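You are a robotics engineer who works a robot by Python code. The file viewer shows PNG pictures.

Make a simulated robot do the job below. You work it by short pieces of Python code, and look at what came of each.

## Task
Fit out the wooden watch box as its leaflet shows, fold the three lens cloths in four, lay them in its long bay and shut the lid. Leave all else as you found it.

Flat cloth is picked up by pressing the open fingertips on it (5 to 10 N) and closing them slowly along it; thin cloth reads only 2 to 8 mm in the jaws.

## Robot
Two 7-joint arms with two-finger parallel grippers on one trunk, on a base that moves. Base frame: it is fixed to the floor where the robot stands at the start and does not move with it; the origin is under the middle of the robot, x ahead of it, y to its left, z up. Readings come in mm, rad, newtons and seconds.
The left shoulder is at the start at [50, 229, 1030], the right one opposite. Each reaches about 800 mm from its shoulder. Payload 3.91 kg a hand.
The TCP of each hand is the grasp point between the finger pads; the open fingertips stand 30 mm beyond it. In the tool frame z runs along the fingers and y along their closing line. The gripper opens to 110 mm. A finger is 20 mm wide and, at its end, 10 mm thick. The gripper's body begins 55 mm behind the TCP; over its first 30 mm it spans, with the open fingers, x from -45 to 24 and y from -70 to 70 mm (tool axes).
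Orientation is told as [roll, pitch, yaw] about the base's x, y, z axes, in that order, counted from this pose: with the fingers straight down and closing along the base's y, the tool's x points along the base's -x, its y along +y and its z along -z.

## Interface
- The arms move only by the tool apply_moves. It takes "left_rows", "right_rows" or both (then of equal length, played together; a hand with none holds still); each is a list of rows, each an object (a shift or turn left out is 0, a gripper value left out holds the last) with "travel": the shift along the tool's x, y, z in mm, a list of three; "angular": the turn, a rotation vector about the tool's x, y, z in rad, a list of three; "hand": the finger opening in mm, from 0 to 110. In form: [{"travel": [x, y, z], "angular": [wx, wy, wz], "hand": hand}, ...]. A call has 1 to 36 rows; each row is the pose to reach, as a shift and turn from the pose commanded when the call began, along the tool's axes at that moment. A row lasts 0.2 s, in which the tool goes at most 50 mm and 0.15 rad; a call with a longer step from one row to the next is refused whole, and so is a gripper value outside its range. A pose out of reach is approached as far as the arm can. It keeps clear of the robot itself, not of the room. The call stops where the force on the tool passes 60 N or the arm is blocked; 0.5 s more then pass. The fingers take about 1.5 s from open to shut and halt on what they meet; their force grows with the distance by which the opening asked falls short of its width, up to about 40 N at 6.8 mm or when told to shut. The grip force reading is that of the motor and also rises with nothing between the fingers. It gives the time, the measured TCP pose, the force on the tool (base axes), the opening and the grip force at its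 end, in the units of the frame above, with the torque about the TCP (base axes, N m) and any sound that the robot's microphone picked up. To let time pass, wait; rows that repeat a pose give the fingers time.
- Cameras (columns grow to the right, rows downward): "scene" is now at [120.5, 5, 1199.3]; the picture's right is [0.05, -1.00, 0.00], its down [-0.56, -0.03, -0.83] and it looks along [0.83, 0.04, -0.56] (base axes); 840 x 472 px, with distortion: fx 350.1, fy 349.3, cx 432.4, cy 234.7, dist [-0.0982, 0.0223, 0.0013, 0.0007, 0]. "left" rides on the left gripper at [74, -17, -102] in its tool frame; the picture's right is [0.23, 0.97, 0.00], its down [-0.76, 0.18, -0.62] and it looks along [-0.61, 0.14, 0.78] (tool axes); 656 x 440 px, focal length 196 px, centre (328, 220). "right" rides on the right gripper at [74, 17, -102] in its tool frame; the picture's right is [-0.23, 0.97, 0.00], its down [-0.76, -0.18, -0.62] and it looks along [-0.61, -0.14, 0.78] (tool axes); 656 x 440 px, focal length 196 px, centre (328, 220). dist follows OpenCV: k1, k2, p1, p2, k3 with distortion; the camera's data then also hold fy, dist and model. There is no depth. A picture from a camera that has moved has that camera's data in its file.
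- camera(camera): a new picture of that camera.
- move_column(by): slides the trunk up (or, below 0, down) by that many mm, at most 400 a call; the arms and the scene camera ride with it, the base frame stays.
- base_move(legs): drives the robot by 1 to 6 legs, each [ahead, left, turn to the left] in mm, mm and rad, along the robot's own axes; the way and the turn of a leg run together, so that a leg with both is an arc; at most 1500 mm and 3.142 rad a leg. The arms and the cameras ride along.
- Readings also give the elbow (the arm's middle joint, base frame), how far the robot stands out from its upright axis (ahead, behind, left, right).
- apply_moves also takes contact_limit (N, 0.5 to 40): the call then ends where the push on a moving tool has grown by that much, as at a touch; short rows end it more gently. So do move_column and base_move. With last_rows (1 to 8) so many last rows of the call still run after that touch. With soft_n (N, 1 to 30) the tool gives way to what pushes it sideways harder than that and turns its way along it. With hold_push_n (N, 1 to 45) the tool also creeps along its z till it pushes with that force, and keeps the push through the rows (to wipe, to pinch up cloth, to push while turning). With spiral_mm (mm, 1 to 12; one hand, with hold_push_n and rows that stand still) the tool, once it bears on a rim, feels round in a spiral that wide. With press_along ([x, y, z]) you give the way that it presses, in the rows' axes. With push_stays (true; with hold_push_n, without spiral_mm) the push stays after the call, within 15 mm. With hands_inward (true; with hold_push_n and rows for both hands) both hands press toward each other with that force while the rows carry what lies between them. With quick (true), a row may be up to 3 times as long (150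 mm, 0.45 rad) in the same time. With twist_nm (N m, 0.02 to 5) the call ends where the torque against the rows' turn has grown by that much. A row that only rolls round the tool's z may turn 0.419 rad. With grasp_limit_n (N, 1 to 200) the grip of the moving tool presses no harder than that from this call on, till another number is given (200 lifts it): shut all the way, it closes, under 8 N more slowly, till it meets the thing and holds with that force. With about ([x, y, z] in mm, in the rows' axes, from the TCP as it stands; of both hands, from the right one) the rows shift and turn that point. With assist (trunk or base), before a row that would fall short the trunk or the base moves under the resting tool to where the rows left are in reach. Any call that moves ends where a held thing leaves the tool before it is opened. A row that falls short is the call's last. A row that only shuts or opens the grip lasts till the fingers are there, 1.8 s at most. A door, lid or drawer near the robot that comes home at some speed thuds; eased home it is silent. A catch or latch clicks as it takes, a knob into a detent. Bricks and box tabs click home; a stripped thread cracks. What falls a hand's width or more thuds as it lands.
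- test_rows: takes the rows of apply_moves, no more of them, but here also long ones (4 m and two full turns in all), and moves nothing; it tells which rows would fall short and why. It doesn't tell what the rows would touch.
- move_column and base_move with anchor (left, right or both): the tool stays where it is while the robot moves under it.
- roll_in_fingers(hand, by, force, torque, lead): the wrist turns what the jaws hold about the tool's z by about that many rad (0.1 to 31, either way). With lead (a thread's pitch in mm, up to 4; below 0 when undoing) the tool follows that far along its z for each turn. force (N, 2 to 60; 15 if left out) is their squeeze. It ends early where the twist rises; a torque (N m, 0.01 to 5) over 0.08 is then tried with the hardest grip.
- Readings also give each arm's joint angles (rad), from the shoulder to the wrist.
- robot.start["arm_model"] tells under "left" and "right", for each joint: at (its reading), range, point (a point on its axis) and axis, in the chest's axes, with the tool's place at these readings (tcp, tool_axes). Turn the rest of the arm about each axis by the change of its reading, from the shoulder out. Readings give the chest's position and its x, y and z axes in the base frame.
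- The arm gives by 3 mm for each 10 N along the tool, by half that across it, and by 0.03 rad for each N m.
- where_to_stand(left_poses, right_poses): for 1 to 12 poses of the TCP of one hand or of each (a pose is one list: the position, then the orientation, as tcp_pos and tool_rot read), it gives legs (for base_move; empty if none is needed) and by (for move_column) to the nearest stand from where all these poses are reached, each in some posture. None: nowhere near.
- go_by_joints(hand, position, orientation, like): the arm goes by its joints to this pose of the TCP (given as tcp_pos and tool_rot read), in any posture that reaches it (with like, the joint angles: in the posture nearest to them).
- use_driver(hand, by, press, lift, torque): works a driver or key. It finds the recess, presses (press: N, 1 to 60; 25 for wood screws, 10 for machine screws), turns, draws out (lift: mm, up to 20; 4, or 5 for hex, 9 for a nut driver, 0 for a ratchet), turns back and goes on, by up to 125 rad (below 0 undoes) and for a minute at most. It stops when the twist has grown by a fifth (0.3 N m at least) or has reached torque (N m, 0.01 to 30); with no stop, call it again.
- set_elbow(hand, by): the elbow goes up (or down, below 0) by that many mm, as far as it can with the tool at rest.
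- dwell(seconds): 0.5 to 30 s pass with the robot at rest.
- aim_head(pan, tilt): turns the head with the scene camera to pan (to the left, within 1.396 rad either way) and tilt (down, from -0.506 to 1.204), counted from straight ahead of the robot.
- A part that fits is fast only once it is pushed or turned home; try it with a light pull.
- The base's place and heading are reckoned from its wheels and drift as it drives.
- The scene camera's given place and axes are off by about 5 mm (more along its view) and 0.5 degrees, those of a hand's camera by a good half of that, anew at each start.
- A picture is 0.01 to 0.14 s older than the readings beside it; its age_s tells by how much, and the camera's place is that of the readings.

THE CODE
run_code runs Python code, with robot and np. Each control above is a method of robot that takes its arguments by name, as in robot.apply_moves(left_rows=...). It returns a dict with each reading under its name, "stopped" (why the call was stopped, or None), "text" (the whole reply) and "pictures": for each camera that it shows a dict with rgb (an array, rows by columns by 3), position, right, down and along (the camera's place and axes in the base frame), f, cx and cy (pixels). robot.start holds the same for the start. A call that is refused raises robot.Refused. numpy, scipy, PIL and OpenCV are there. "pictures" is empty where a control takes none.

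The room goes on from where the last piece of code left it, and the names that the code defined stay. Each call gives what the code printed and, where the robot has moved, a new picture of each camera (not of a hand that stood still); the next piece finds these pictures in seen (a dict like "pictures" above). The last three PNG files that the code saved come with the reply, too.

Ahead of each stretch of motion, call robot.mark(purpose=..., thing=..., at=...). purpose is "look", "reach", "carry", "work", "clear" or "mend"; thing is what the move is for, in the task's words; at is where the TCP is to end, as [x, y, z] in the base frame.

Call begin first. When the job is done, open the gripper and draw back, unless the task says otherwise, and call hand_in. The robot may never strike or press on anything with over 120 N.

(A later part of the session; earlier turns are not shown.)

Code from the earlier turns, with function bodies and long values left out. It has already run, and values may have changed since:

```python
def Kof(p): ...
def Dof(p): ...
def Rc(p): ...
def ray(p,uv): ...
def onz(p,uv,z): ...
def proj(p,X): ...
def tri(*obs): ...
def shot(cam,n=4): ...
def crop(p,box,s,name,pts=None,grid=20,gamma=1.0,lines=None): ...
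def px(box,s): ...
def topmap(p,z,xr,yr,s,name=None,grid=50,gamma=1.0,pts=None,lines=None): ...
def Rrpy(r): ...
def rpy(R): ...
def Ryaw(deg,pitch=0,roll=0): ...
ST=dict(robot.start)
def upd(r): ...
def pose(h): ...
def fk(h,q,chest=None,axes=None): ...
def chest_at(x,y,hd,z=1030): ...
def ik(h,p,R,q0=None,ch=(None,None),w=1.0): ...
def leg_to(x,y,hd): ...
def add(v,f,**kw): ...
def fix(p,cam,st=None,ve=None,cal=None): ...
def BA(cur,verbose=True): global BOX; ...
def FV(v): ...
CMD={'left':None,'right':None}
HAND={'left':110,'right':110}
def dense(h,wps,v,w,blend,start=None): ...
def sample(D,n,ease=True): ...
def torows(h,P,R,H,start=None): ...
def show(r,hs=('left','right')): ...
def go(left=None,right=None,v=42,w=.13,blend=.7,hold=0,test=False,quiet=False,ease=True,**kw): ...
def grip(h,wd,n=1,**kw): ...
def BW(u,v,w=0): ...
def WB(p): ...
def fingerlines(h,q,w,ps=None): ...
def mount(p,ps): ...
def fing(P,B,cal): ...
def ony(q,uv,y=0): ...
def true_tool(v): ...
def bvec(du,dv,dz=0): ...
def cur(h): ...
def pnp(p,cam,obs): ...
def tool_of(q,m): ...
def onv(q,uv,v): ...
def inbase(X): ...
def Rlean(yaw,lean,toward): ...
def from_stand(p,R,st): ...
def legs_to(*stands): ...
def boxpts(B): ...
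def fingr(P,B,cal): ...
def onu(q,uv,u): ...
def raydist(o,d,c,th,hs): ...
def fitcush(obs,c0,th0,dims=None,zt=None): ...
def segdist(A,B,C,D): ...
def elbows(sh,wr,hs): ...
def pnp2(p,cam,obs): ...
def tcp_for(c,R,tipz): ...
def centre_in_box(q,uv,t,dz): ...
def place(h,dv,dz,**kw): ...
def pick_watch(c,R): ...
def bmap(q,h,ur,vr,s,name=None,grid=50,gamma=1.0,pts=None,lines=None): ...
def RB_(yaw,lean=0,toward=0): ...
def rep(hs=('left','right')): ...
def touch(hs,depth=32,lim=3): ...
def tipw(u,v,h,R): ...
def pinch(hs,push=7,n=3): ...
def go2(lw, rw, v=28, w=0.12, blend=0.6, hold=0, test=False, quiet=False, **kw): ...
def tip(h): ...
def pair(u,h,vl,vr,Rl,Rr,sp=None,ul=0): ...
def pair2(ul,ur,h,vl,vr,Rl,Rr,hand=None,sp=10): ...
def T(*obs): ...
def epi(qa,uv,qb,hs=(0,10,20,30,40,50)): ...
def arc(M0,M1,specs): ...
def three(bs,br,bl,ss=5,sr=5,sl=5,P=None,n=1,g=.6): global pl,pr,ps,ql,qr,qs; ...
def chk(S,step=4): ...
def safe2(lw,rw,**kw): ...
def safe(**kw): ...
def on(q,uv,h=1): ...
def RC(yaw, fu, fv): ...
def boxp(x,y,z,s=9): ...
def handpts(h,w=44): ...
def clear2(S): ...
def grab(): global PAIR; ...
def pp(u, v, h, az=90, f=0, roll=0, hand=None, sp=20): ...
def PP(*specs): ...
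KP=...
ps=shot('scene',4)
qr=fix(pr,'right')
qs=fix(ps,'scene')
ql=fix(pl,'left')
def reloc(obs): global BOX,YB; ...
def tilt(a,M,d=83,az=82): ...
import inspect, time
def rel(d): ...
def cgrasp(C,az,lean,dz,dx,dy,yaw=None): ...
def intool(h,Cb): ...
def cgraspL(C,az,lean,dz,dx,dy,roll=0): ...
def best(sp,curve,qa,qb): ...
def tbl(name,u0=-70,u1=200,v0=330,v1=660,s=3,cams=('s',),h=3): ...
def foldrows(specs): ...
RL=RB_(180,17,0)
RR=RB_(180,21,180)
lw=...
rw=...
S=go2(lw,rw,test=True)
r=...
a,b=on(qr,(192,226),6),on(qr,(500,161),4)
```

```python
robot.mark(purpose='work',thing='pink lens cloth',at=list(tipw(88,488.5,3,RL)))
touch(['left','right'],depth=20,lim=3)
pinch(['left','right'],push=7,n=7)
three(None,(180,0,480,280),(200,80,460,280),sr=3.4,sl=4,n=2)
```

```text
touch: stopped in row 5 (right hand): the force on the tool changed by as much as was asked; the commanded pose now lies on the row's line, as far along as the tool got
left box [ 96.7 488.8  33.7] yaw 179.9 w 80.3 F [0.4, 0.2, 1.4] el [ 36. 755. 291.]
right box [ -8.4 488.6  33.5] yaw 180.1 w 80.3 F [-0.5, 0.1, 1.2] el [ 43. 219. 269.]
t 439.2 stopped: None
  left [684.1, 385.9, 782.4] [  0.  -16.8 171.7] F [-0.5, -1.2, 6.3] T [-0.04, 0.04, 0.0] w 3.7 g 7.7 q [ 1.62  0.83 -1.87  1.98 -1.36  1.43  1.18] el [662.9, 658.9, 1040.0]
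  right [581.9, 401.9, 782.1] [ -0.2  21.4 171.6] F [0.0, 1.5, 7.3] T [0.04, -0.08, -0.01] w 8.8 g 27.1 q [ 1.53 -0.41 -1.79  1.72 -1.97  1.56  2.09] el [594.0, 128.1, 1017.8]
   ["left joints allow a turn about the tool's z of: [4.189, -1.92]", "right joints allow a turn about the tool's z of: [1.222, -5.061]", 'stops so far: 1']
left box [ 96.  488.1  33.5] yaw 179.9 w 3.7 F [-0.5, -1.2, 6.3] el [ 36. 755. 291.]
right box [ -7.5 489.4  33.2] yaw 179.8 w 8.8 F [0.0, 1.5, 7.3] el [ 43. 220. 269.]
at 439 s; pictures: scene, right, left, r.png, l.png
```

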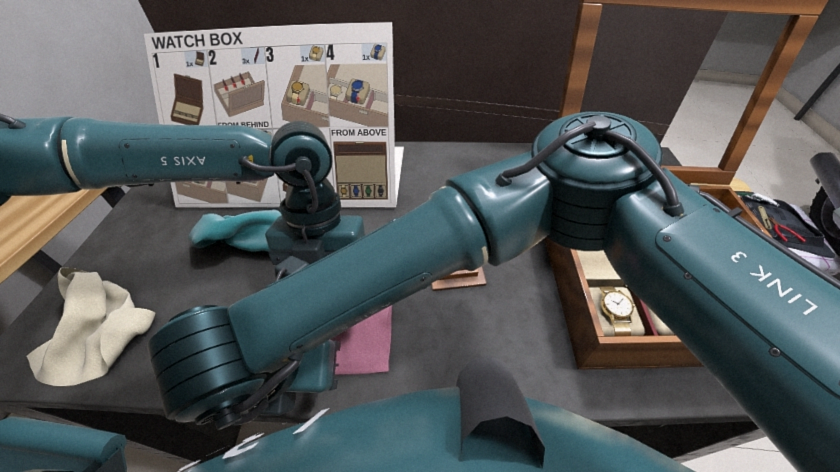

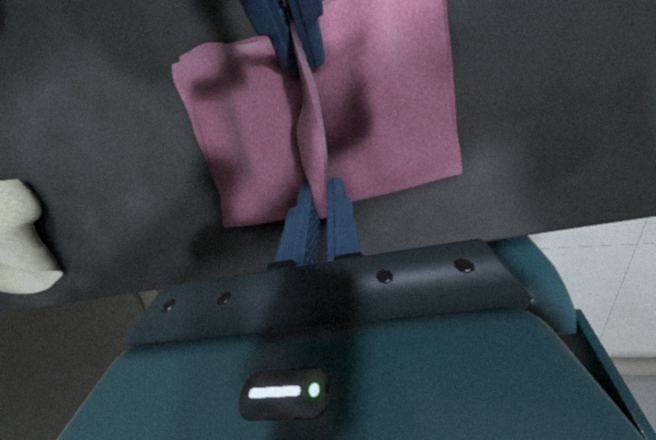

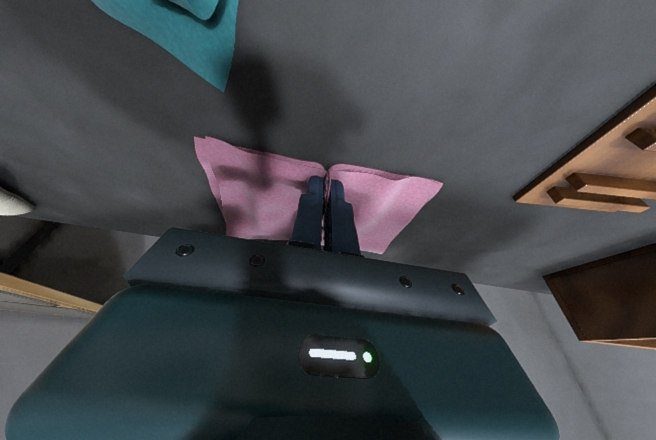

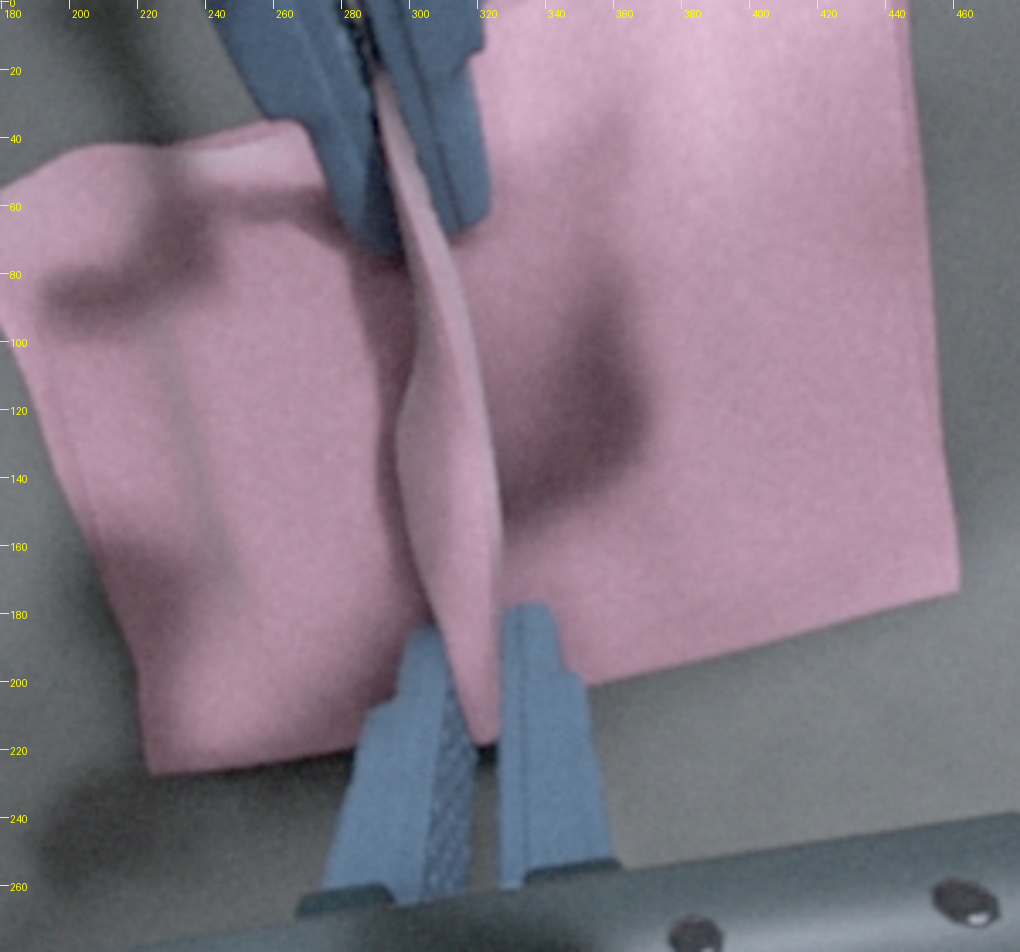

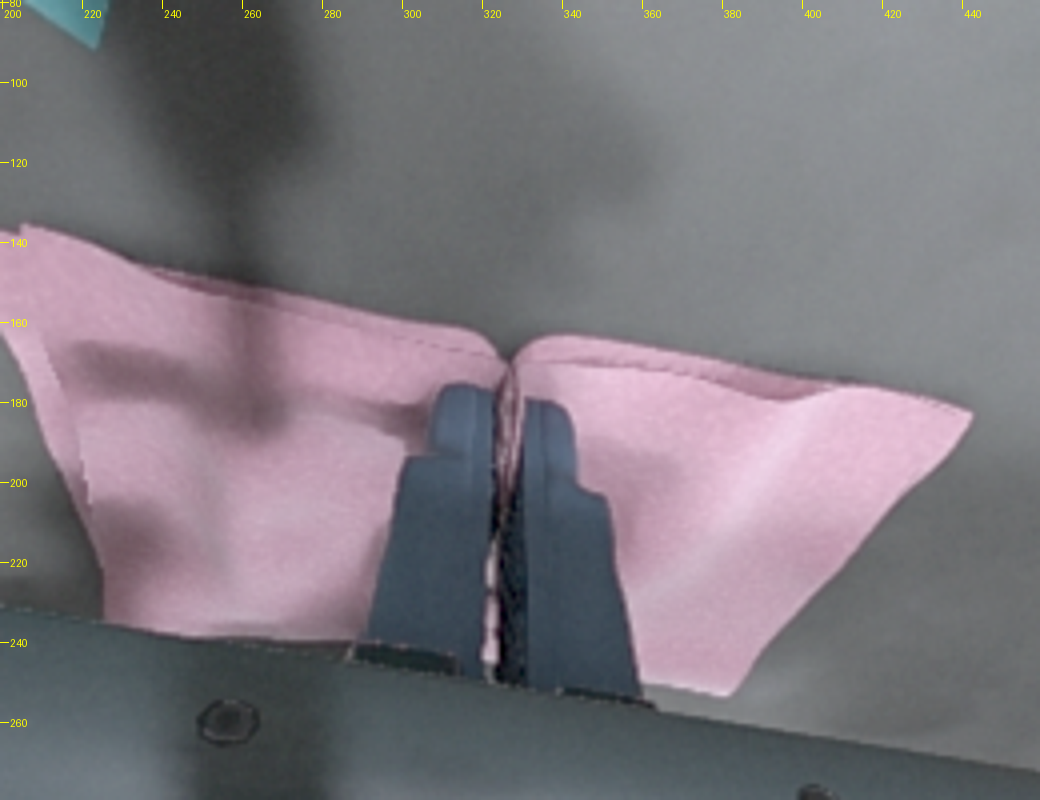

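```python
pl0,Rl0=pose('left');pr0,Rr0=pose('right')
robot.mark(purpose='work',thing='pink lens cloth',at=list(pl0+[0,0,130]))
r=go2([(pl0+[0,0,3],Rl0,0,1.5),(pl0+[0,0,50],Rl0,0,10)],[(pr0+[0,0,3],Rr0,0,1.5),(pr0+[0,0,50],Rr0,0,10)])
three(None,(180,0,480,280),(220,80,440,260),sr=3.4,sl=4.5,n=2)
```

```text
t 441.1 stopped: None
  left [683.7, 386.4, 829.3] [ -0.1 -16.9 171.8] F [-0.3, -0.1, -0.1] T [0.01, -0.01, -0.01] w 3.5 g 7.1 q [ 1.7   0.85 -1.81  2.   -1.27  1.52  1.19] el [658.9, 663.9, 1058.0]
  right [582.1, 400.6, 829.2] [  0.1  21.2 171.8] F [0.1, 0.0, -0.1] T [-0.02, -0.01, -0.01] w 3.3 g 4.3 q [ 1.6  -0.39 -1.67  1.75 -1.89  1.63  2.06] el [595.1, 123.1, 1040.0]
   ["left joints allow a turn about the tool's z of: [4.189, -2.094]", "right joints allow a turn about the tool's z of: [1.047, -5.061]", 'stops so far: 1']
at 441 s; pictures: scene, right, left, r.png, l.png
```

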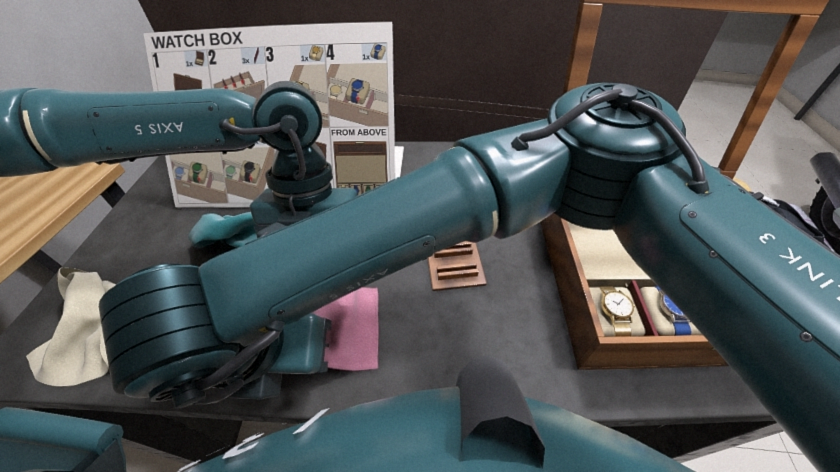

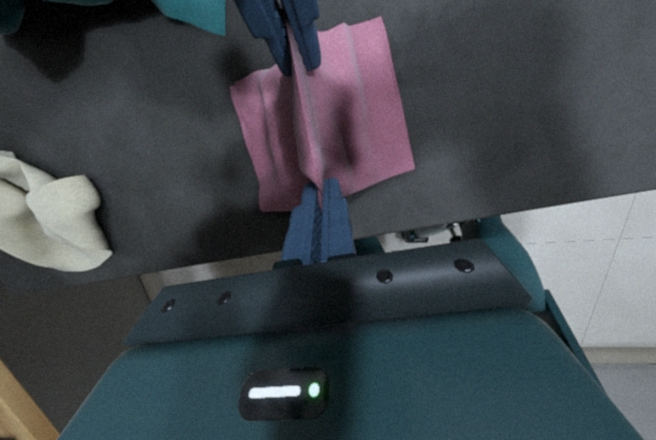

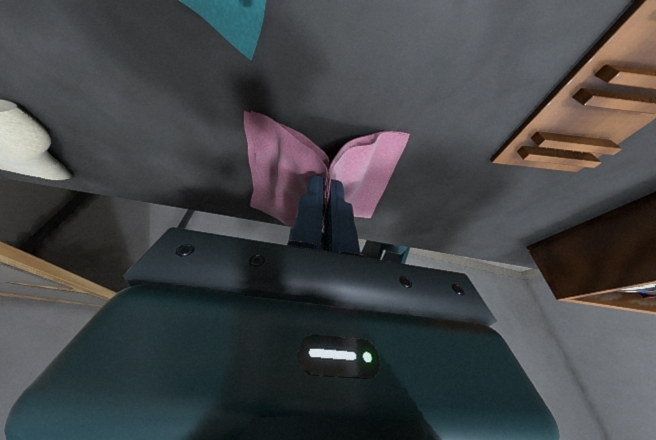

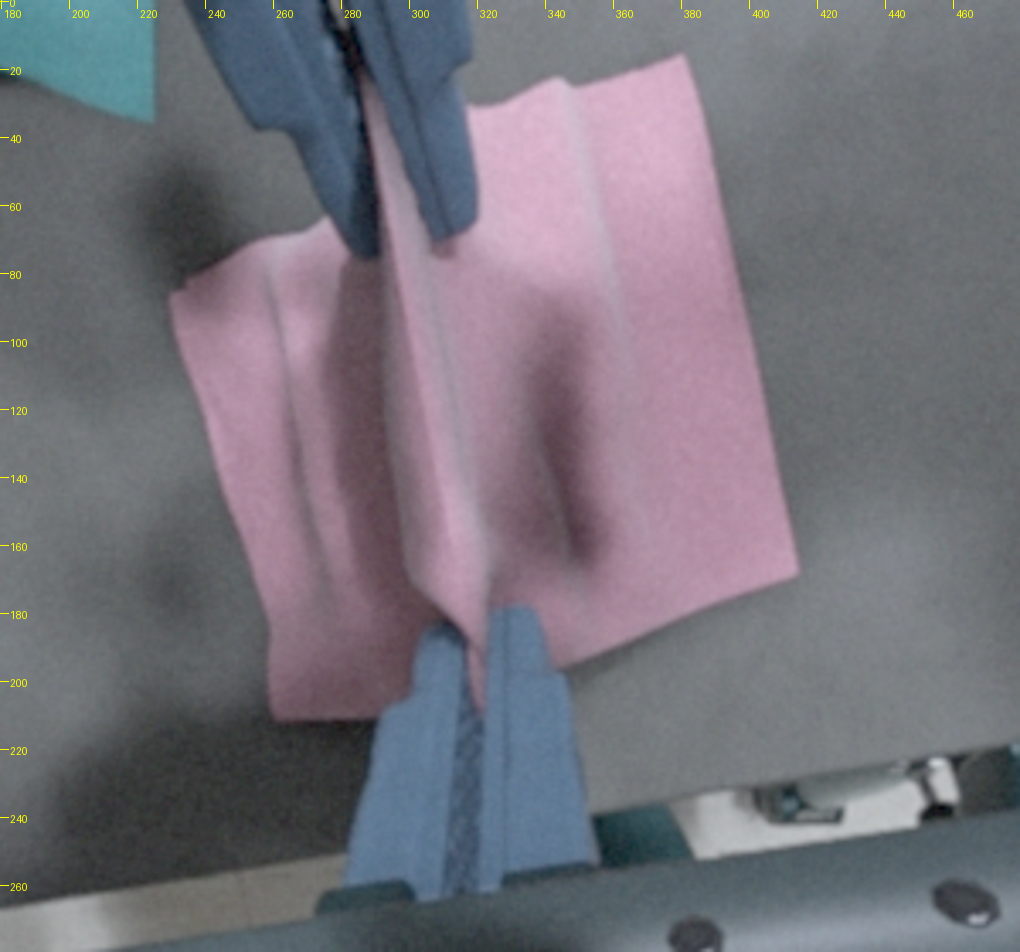

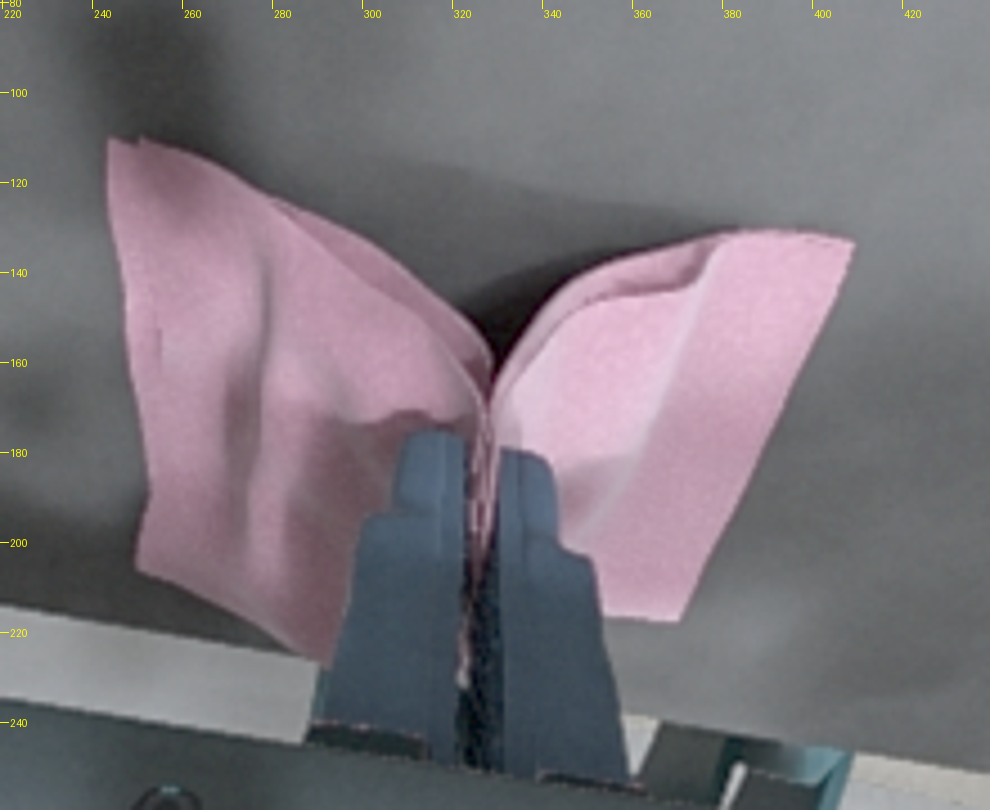

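```python
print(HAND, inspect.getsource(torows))
r=go2([(pl0+[0,0,125],Rl0,0,12)],[(pr0+[0,0,125],Rr0,0,12)],hold=2)
three(None,(220,0,420,240),(250,60,410,240),sr=4,sl=5,n=2)
```

```text
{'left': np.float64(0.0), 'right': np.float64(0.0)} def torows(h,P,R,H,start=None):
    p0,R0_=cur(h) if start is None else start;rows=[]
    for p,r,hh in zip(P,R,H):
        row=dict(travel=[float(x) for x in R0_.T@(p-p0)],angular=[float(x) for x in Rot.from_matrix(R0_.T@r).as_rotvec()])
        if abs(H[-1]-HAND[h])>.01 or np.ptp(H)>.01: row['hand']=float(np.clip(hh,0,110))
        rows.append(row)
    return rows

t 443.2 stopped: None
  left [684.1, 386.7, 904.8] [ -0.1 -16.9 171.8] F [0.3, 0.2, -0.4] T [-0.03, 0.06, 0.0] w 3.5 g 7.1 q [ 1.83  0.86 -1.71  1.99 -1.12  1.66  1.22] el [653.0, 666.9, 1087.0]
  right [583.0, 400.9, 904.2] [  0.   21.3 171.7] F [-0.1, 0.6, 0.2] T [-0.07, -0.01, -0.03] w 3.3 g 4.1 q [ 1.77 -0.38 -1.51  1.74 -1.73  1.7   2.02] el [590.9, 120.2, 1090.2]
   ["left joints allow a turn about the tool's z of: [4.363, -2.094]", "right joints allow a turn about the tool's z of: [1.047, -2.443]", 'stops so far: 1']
at 443 s; pictures: scene, right, left, r.png, l.png
```

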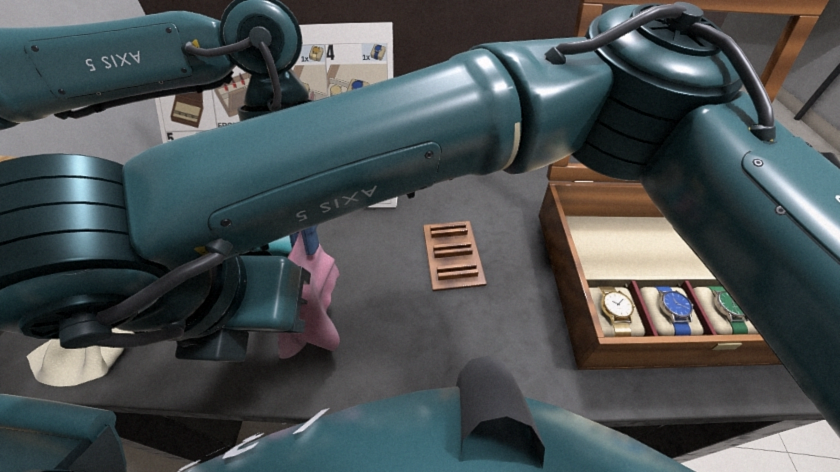

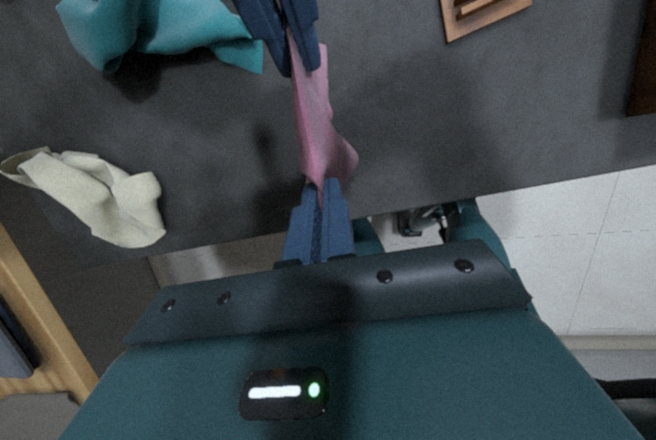

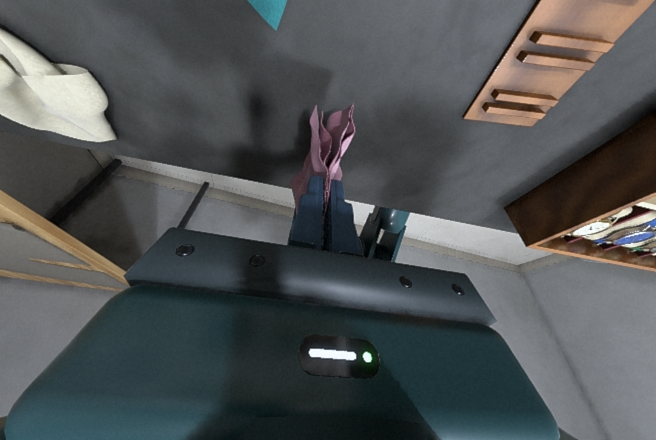

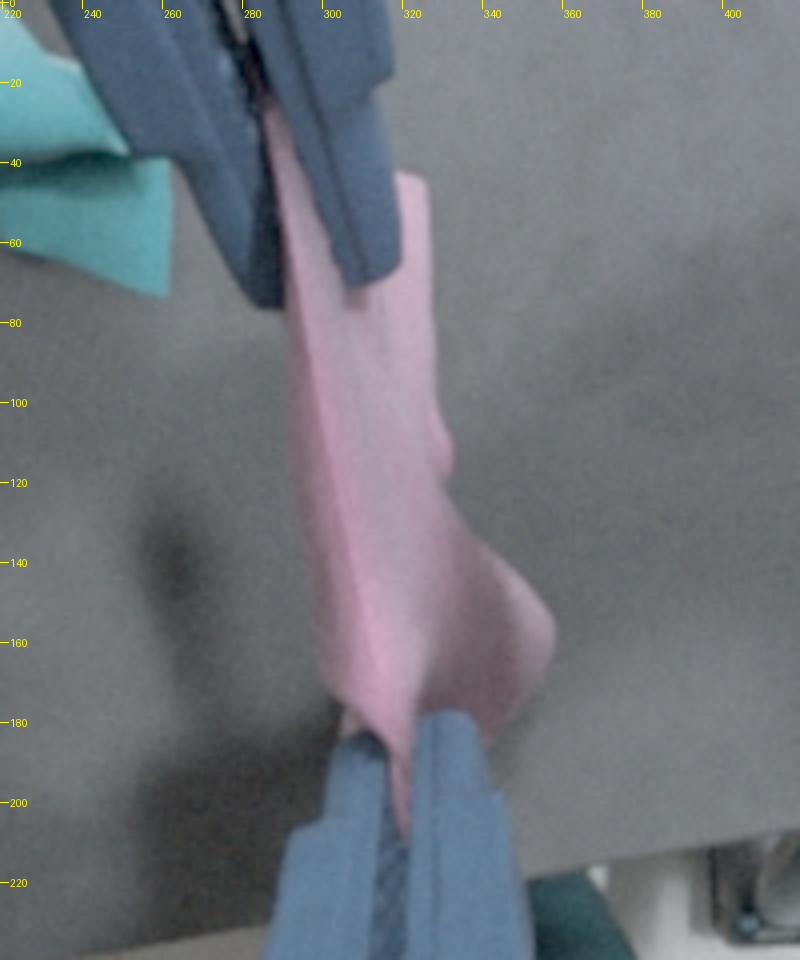

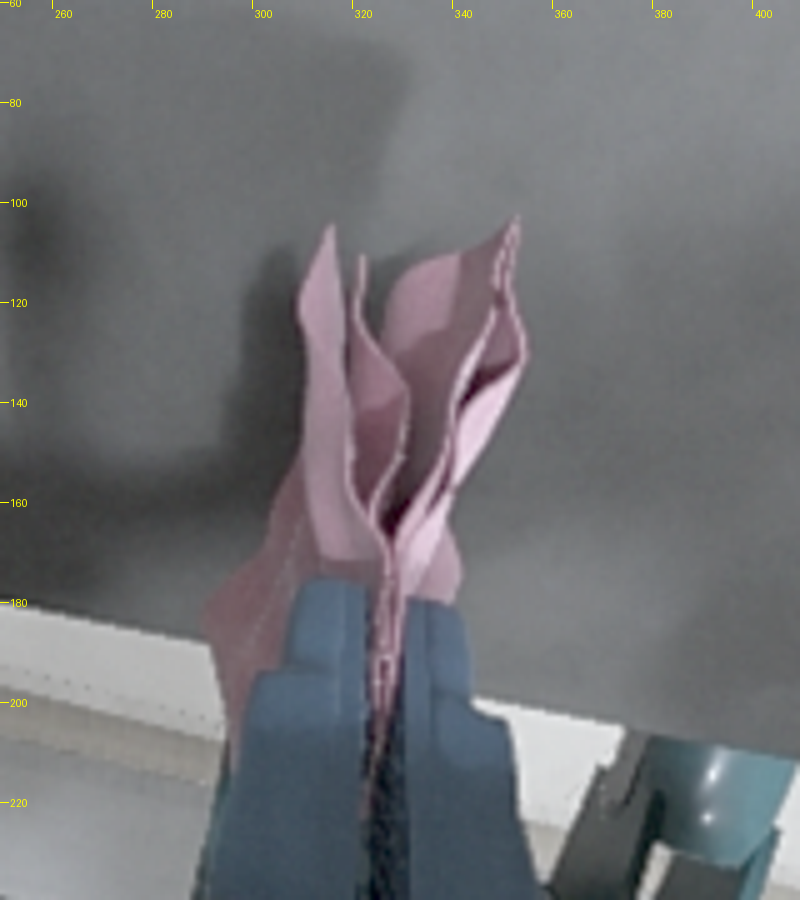

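```python
robot.mark(purpose='carry',thing='pink lens cloth',at=list(BW(175,-66,55)))
r=upd(robot.base_move(legs=[[-8,-115,0]]));CMD['left']=CMD['right']=None;show(r)
rep();grab()
three(None,None,None,n=3)
names=['FLt','FRt','FLb','FRb','BLt','BRt','fBR','rkFR','rkBR','tFR']
crop(ps,(420,130,800,420),2.8,'s.png',pts=proj(qs,[BW(*KP[k]) for k in names]))
```

```text
t 445.2 stopped: None
  left [650.2, 276.2, 904.7] [ -0.1 -16.9 171.8] F [0.2, 0.0, 0.0] T [-0.01, 0.03, 0.0] w 3.5 g 7.0 q [ 1.83  0.86 -1.71  1.99 -1.12  1.66  1.22] el [619.0, 555.9, 1087.1]
  right [549.0, 290.7, 904.0] [  0.   21.2 171.7] F [0.1, 0.7, 0.0] T [-0.09, 0.0, -0.05] w 3.3 g 4.3 q [ 1.77 -0.38 -1.51  1.74 -1.73  1.7   2.02] el [557.1, 10.1, 1089.8]
   ['stops so far: 1']
left box [ 78.  374.7 155.8] yaw 179.9 w 3.5 F [0.2, 0.0, 0.0] el [  7. 647. 338.]
right box [-24.2 374.6 155.1] yaw 179.9 w 3.3 F [0.1, 0.7, 0.0] el [ 24.  98. 341.]
pair az 0.08527177590589474 sep 82.66304111918737 [ 27.954 374.671 127.089]
at 446 s; pictures: scene, right, left, s.png
```

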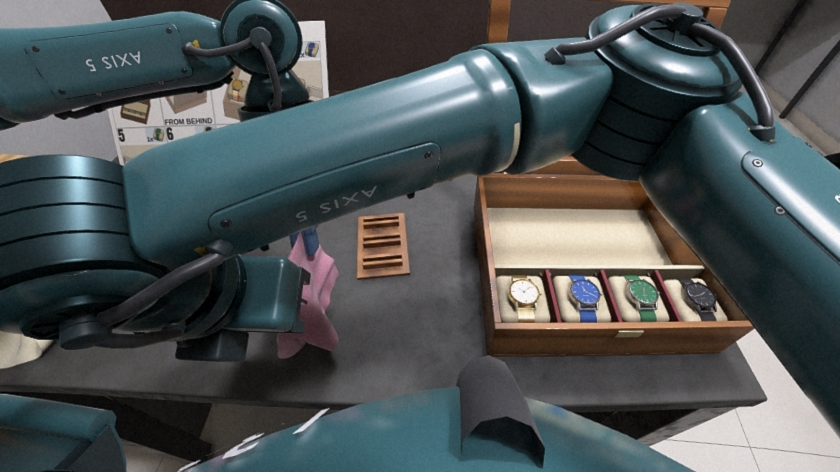

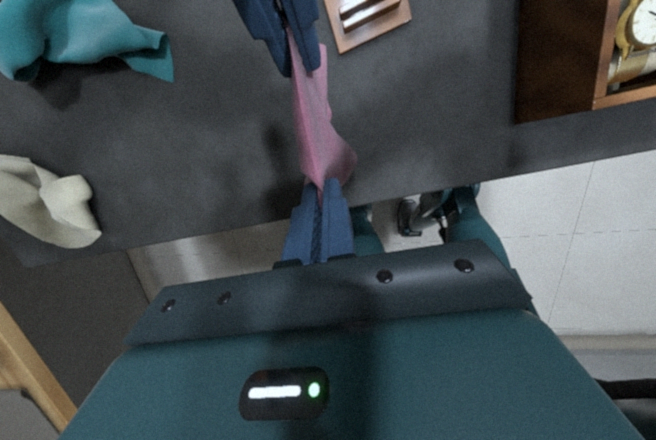

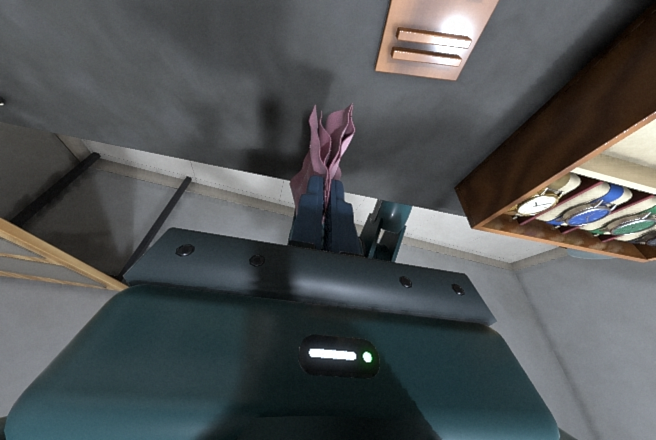

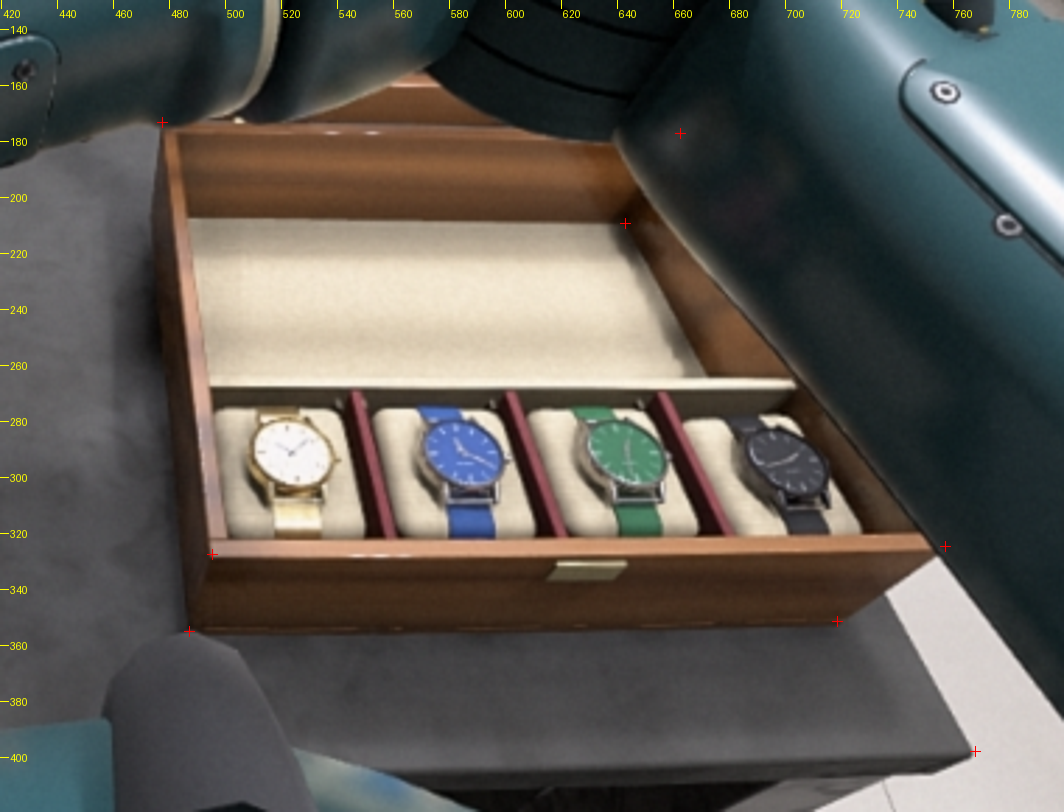

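```python
def toB(P):
    o=BW(0,0,0);return np.c_[(P-o)@bvec(1,0),(P-o)@bvec(0,1),P[:,2]-o[2]]
OBS={'lw':((0,275),(150,158),(0,76)),'rw':((0,275),(-158,-150),(0,76)),'fw':((0,8),(-158,158),(0,76)),'bw':((267,275),(-158,158),(0,76)),'long':((97.5,103.5),(-150,150),(0,58)),'watch':((8,97),(-150,150),(0,70)),'floor':((0,275),(-158,158),(0,8))}
def boxd(Q,b):
    lo=np.array([x[0] for x in b]);hi=np.array([x[1] for x in b]);return np.linalg.norm(np.maximum(0,np.maximum(lo-Q,Q-hi)),axis=1).min()
def clearbox(S,lid=True,step=1):
    for h in S:
        best={}
        for i in range(0,len(S[h][0]),step):
            Q=toB(S[h][0][i]+handpts(h,S[h][2][i])@S[h][1][i].T)
            d={k:boxd(Q,b) for k,b in OBS.items()}
            if lid:
                a=np.arctan(.222);L=np.c_[(Q[:,0]-275)*np.cos(a)-(Q[:,2]-76)*np.sin(a),Q[:,1],(Q[:,0]-275)*np.sin(a)+(Q[:,2]-76)*np.cos(a)]
                d['lid']=boxd(L,((0,25),(-158,158),(0,280)))
            for k in d:
                if k not in best or d[k]<best[k][0]: best[k]=(round(float(d[k])),i)
        print(h,best)
vb=-66
P1=[(60,330,165,25,0,0,0,26),(130,200,205,62,-6,0,0,30),(200,40,205,88,-16,0,0,30),(240,vb,175,90,-21,0,0,24),(242,vb,125,90,-21,0,0,14)]
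P2=[(240,vb,106,90,-21,0,0,9),(224,vb,87,90,-19,0,0,10),(195,vb,61,90,-14,0,0,11),(168,vb,33,90,-8,0,0,10),(162,vb,23,90,-6,0,0,6)]
S=go2(*PP(*(P1+P2)),test=True);chk(S,6);print(clear2(S));clearbox(S)
```

```text
40 rows; every row is in reach
left 0 [ 73. 371. 133.] [ 1.84  0.85 -1.7   1.97 -1.1   1.66  1.27] 0.0 [  8. 646. 341.]
left 6 [121. 296. 183.] [ 1.94  0.71 -1.69  1.8  -1.02  1.49  1.88] 0.0 [ 25. 612. 371.]
left 12 [171. 173. 205.] [ 2.01  0.41 -1.73  1.64 -1.15  1.23  2.52] 0.0 [ 52. 525. 406.]
left 18 [218.  35. 192.] [ 2.   -0.05 -1.81  1.23 -1.3   1.11  2.86] 0.0 [ 56. 384. 409.]
left 24 [242. -25. 132.] [ 1.86 -0.29 -1.89  0.93 -1.37  1.04  2.83] 0.0 [ 49. 314. 362.]
left 30 [217. -25.  80.] [ 1.79 -0.28 -1.94  1.01 -1.4   0.98  2.91] 0.0 [ 55. 317. 343.]
left 36 [171. -25.  36.] [ 1.71 -0.27 -1.93  1.07 -1.34  0.98  2.94] 0.0 [ 60. 319. 319.]
left -1 [162. -25.  23.] [ 1.68 -0.27 -1.93  1.06 -1.32  0.98  2.93] 0.0 [ 61. 319. 310.]
right 0 [ -8. 365. 133.] [ 1.77 -0.33 -1.5   1.78 -1.73  1.68  1.95] 0.0 [ 28.  83. 343.]
right 6 [ 63. 245. 183.] [ 1.72  0.25 -1.34  2.06 -1.67  1.57  1.  ] 0.0 [ 33. -96. 334.]
right 12 [147.  96. 205.] [ 1.6   0.72 -1.2   1.96 -1.53  1.53 -0.13] 0.0 [ -36. -223.  300.]
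right 18 [217. -47. 192.] [ 1.49  0.95 -1.14  1.66 -1.46  1.47 -0.98] 0.0 [ -90. -270.  278.]
right 24 [ 242. -107.  132.] [ 1.36  1.02 -1.16  1.54 -1.48  1.33 -1.24] 0.0 [-110. -281.  257.]
right 30 [ 217. -107.   80.] [ 1.27  1.08 -1.19  1.61 -1.48  1.27 -1.24] 0.0 [-127. -288.  244.]
right 36 [ 171. -107.   36.] [ 1.21  1.12 -1.24  1.66 -1.44  1.3  -1.2 ] 0.0 [-141. -293.  237.]
right -1 [ 162. -107.   23.] [ 1.19  1.11 -1.25  1.65 -1.43  1.32 -1.2 ] 0.0 [-141. -293.  234.]
sep [81, 80, 81, 81, 80, 78, 77, 78, 79, 81, 81, 81, 80, 80, 81, 81, 82, 83, 83, 83, 83, 83, 83, 83, 83, 83, 83, 83, 83, 83, 83, 83, 83, 83, 83, 83, 83, 83, 83, 83]
[25, 24, 24, 25, 24, 22, 22, 22, 23, 25, 25, 25, 24, 24, 25, 25, 26, 26, 26, 26, 26, 27, 27, 27, 27, 27, 27, 27, 27, 27, 27, 27, 27, 27, 27, 27, 27, 27, 27, 27]
left {'lw': (51, 39), 'rw': (112, 39), 'fw': (78, 39), 'bw': (31, 28), 'long': (33, 39), 'watch': (20, 39), 'floor': (11, 39), 'lid': (24, 26)}
right {'lw': (120, 8), 'rw': (10, 39), 'fw': (78, 39), 'bw': (31, 28), 'long': (31, 39), 'watch': (19, 39), 'floor': (10, 39), 'lid': (22, 26)}
at 446 s; pictures: scene
```

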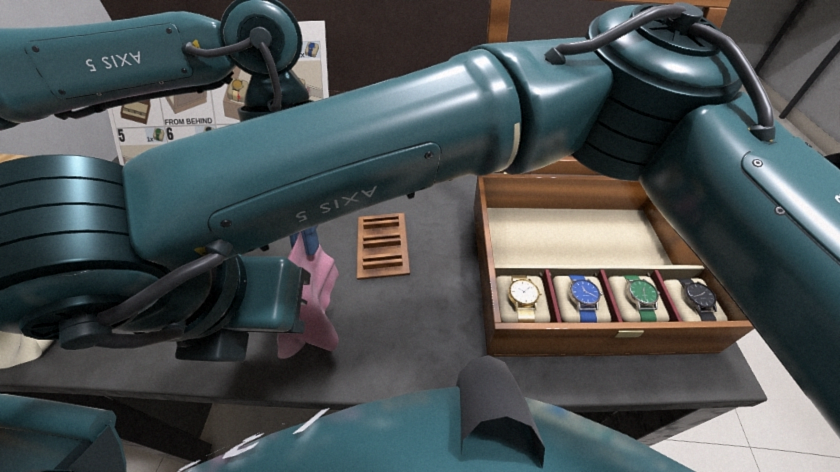

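```python
P1=[(60,330,165,25,0,0,0,26),(130,200,205,60,-6,0,0,30),(200,40,205,85,-16,0,0,30),(238,vb,175,88,-21,0,0,22),(240,vb,128,88,-21,0,0,13)]
robot.mark(purpose='carry',thing='pink lens cloth',at=list(BW(162,vb,53)))
r=safe2(*PP(*P1),hold=2)
rep()
three((480,80,760,300),(220,0,440,260),(240,60,420,260),ss=3.6,sr=3.6,sl=4.5,n=2)
```

```text
t 452.0 stopped: None
  left [746.3, -132.5, 903.1] [  21.6  -15.7 -106.7] F [-0.4, 0.9, -0.2] T [-0.13, -0.08, -0.01] w 3.5 g 7.2 q [ 1.84 -0.28 -1.88  0.93 -1.37  1.03  2.78] el [614.9, 221.9, 1107.0]
  right [729.3, -232.8, 903.7] [ 22.4  19.9 -92.5] F [-0.2, 0.6, -0.2] T [-0.06, -0.05, -0.04] w 3.3 g 4.5 q [ 1.38  1.04 -1.2   1.57 -1.48  1.3  -1.2 ] el [366.0, -347.9, 1009.0]
   ["left joints allow a turn about the tool's z of: [5.76, -0.175]", "right joints allow a turn about the tool's z of: [4.189, -1.745]", 'stops so far: 1']
left box [231.2 -16.2 154.2] yaw 261.5 w 3.5 F [-0.4, 0.9, -0.2] el [ 51. 316. 358.]
right box [ 228.7 -117.9  154.8] yaw 275.7 w 3.3 F [-0.2, 0.6, -0.2] el [-115. -283.  260.]
at 452 s; pictures: scene, right, left, s.png, r.png, l.png
```

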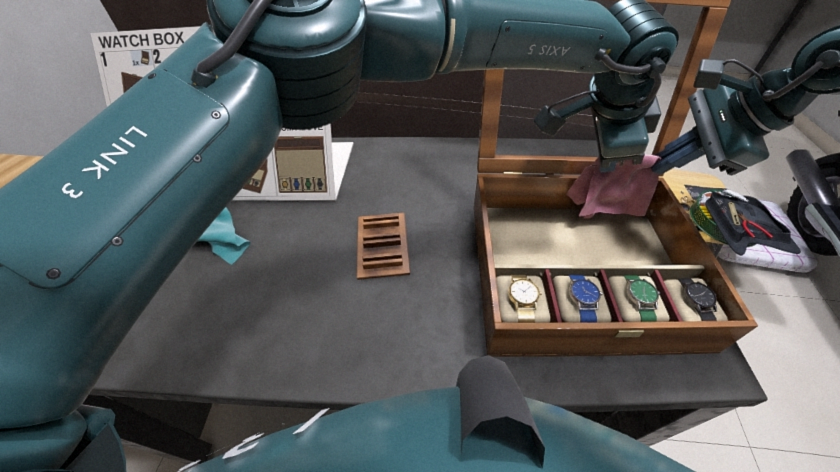

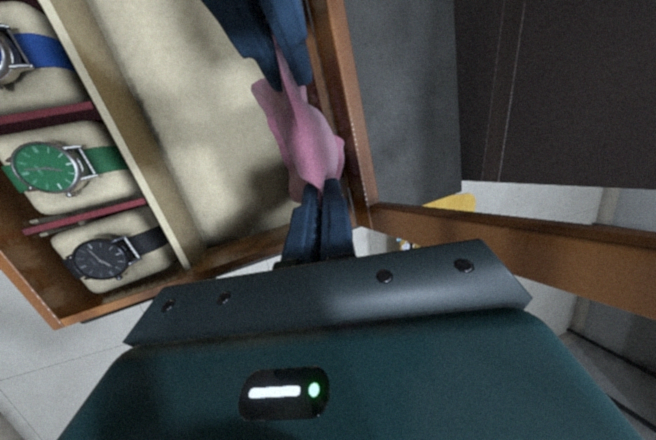

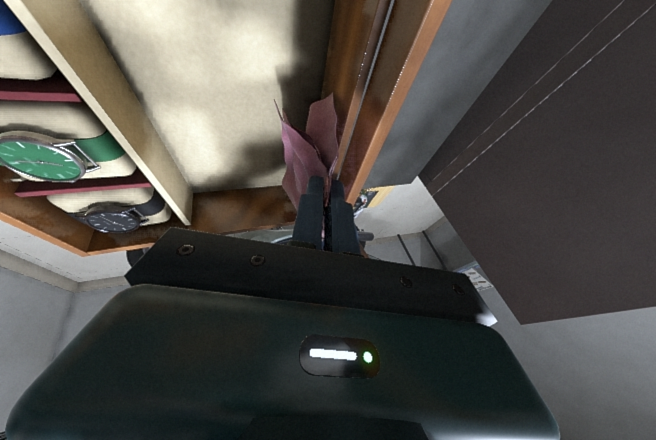

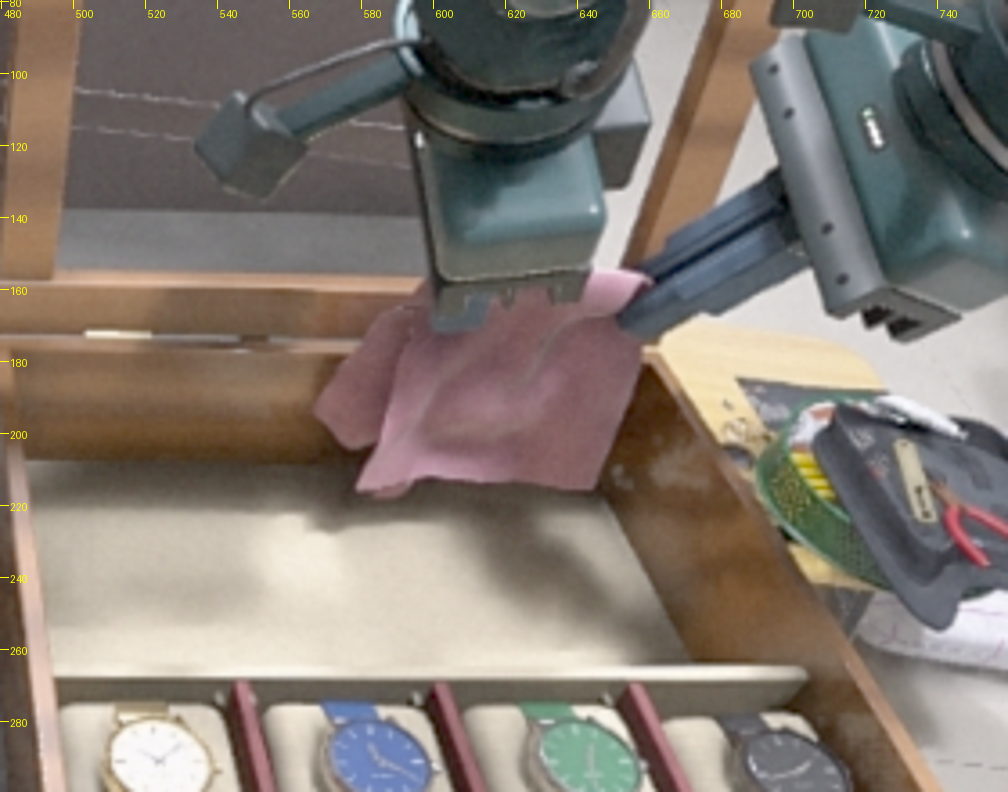

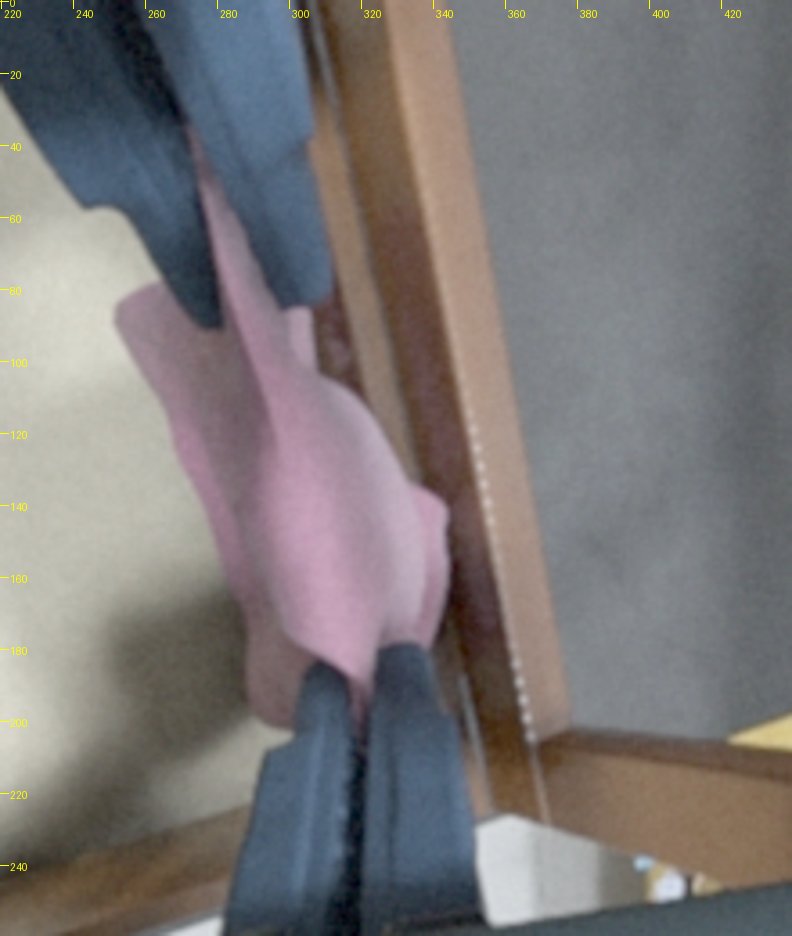

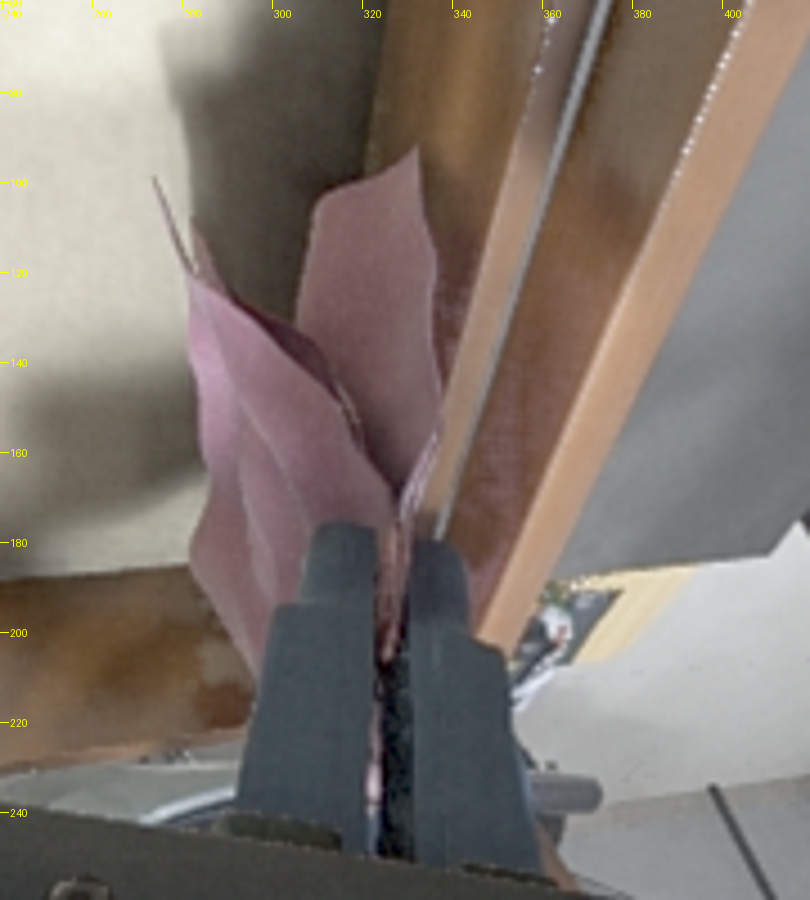

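```python
three((550,150,670,230),(240,70,360,220),(262,85,352,190),ss=8,sr=6,sl=8,n=3)
print(T((qs,(579,215.5)),(ql,(274,99))),T((qs,(567,193)),(ql,(332,92))),T((qs,(576,204)),(ql,(310,104))),T((qs,(645,215)),(qr,(290,199))),T((qs,(579,215.5)),(qr,(252,86))))
```

```text
(array([218.8,  -7.4,  36.3]), array([0.5, 0.5])) (array([270.6,   1.3,  39.1]), array([1.3, 1.3])) (array([254.1, -14.2,  29. ]), array([0.3, 0.3])) (array([ 217.5, -117.6,   41.4]), array([0.6, 0.6])) (array([214.7,  -3.1,  42.6]), array([2.2, 2.2]))
at 452 s; pictures: s.png, r.png, l.png
```

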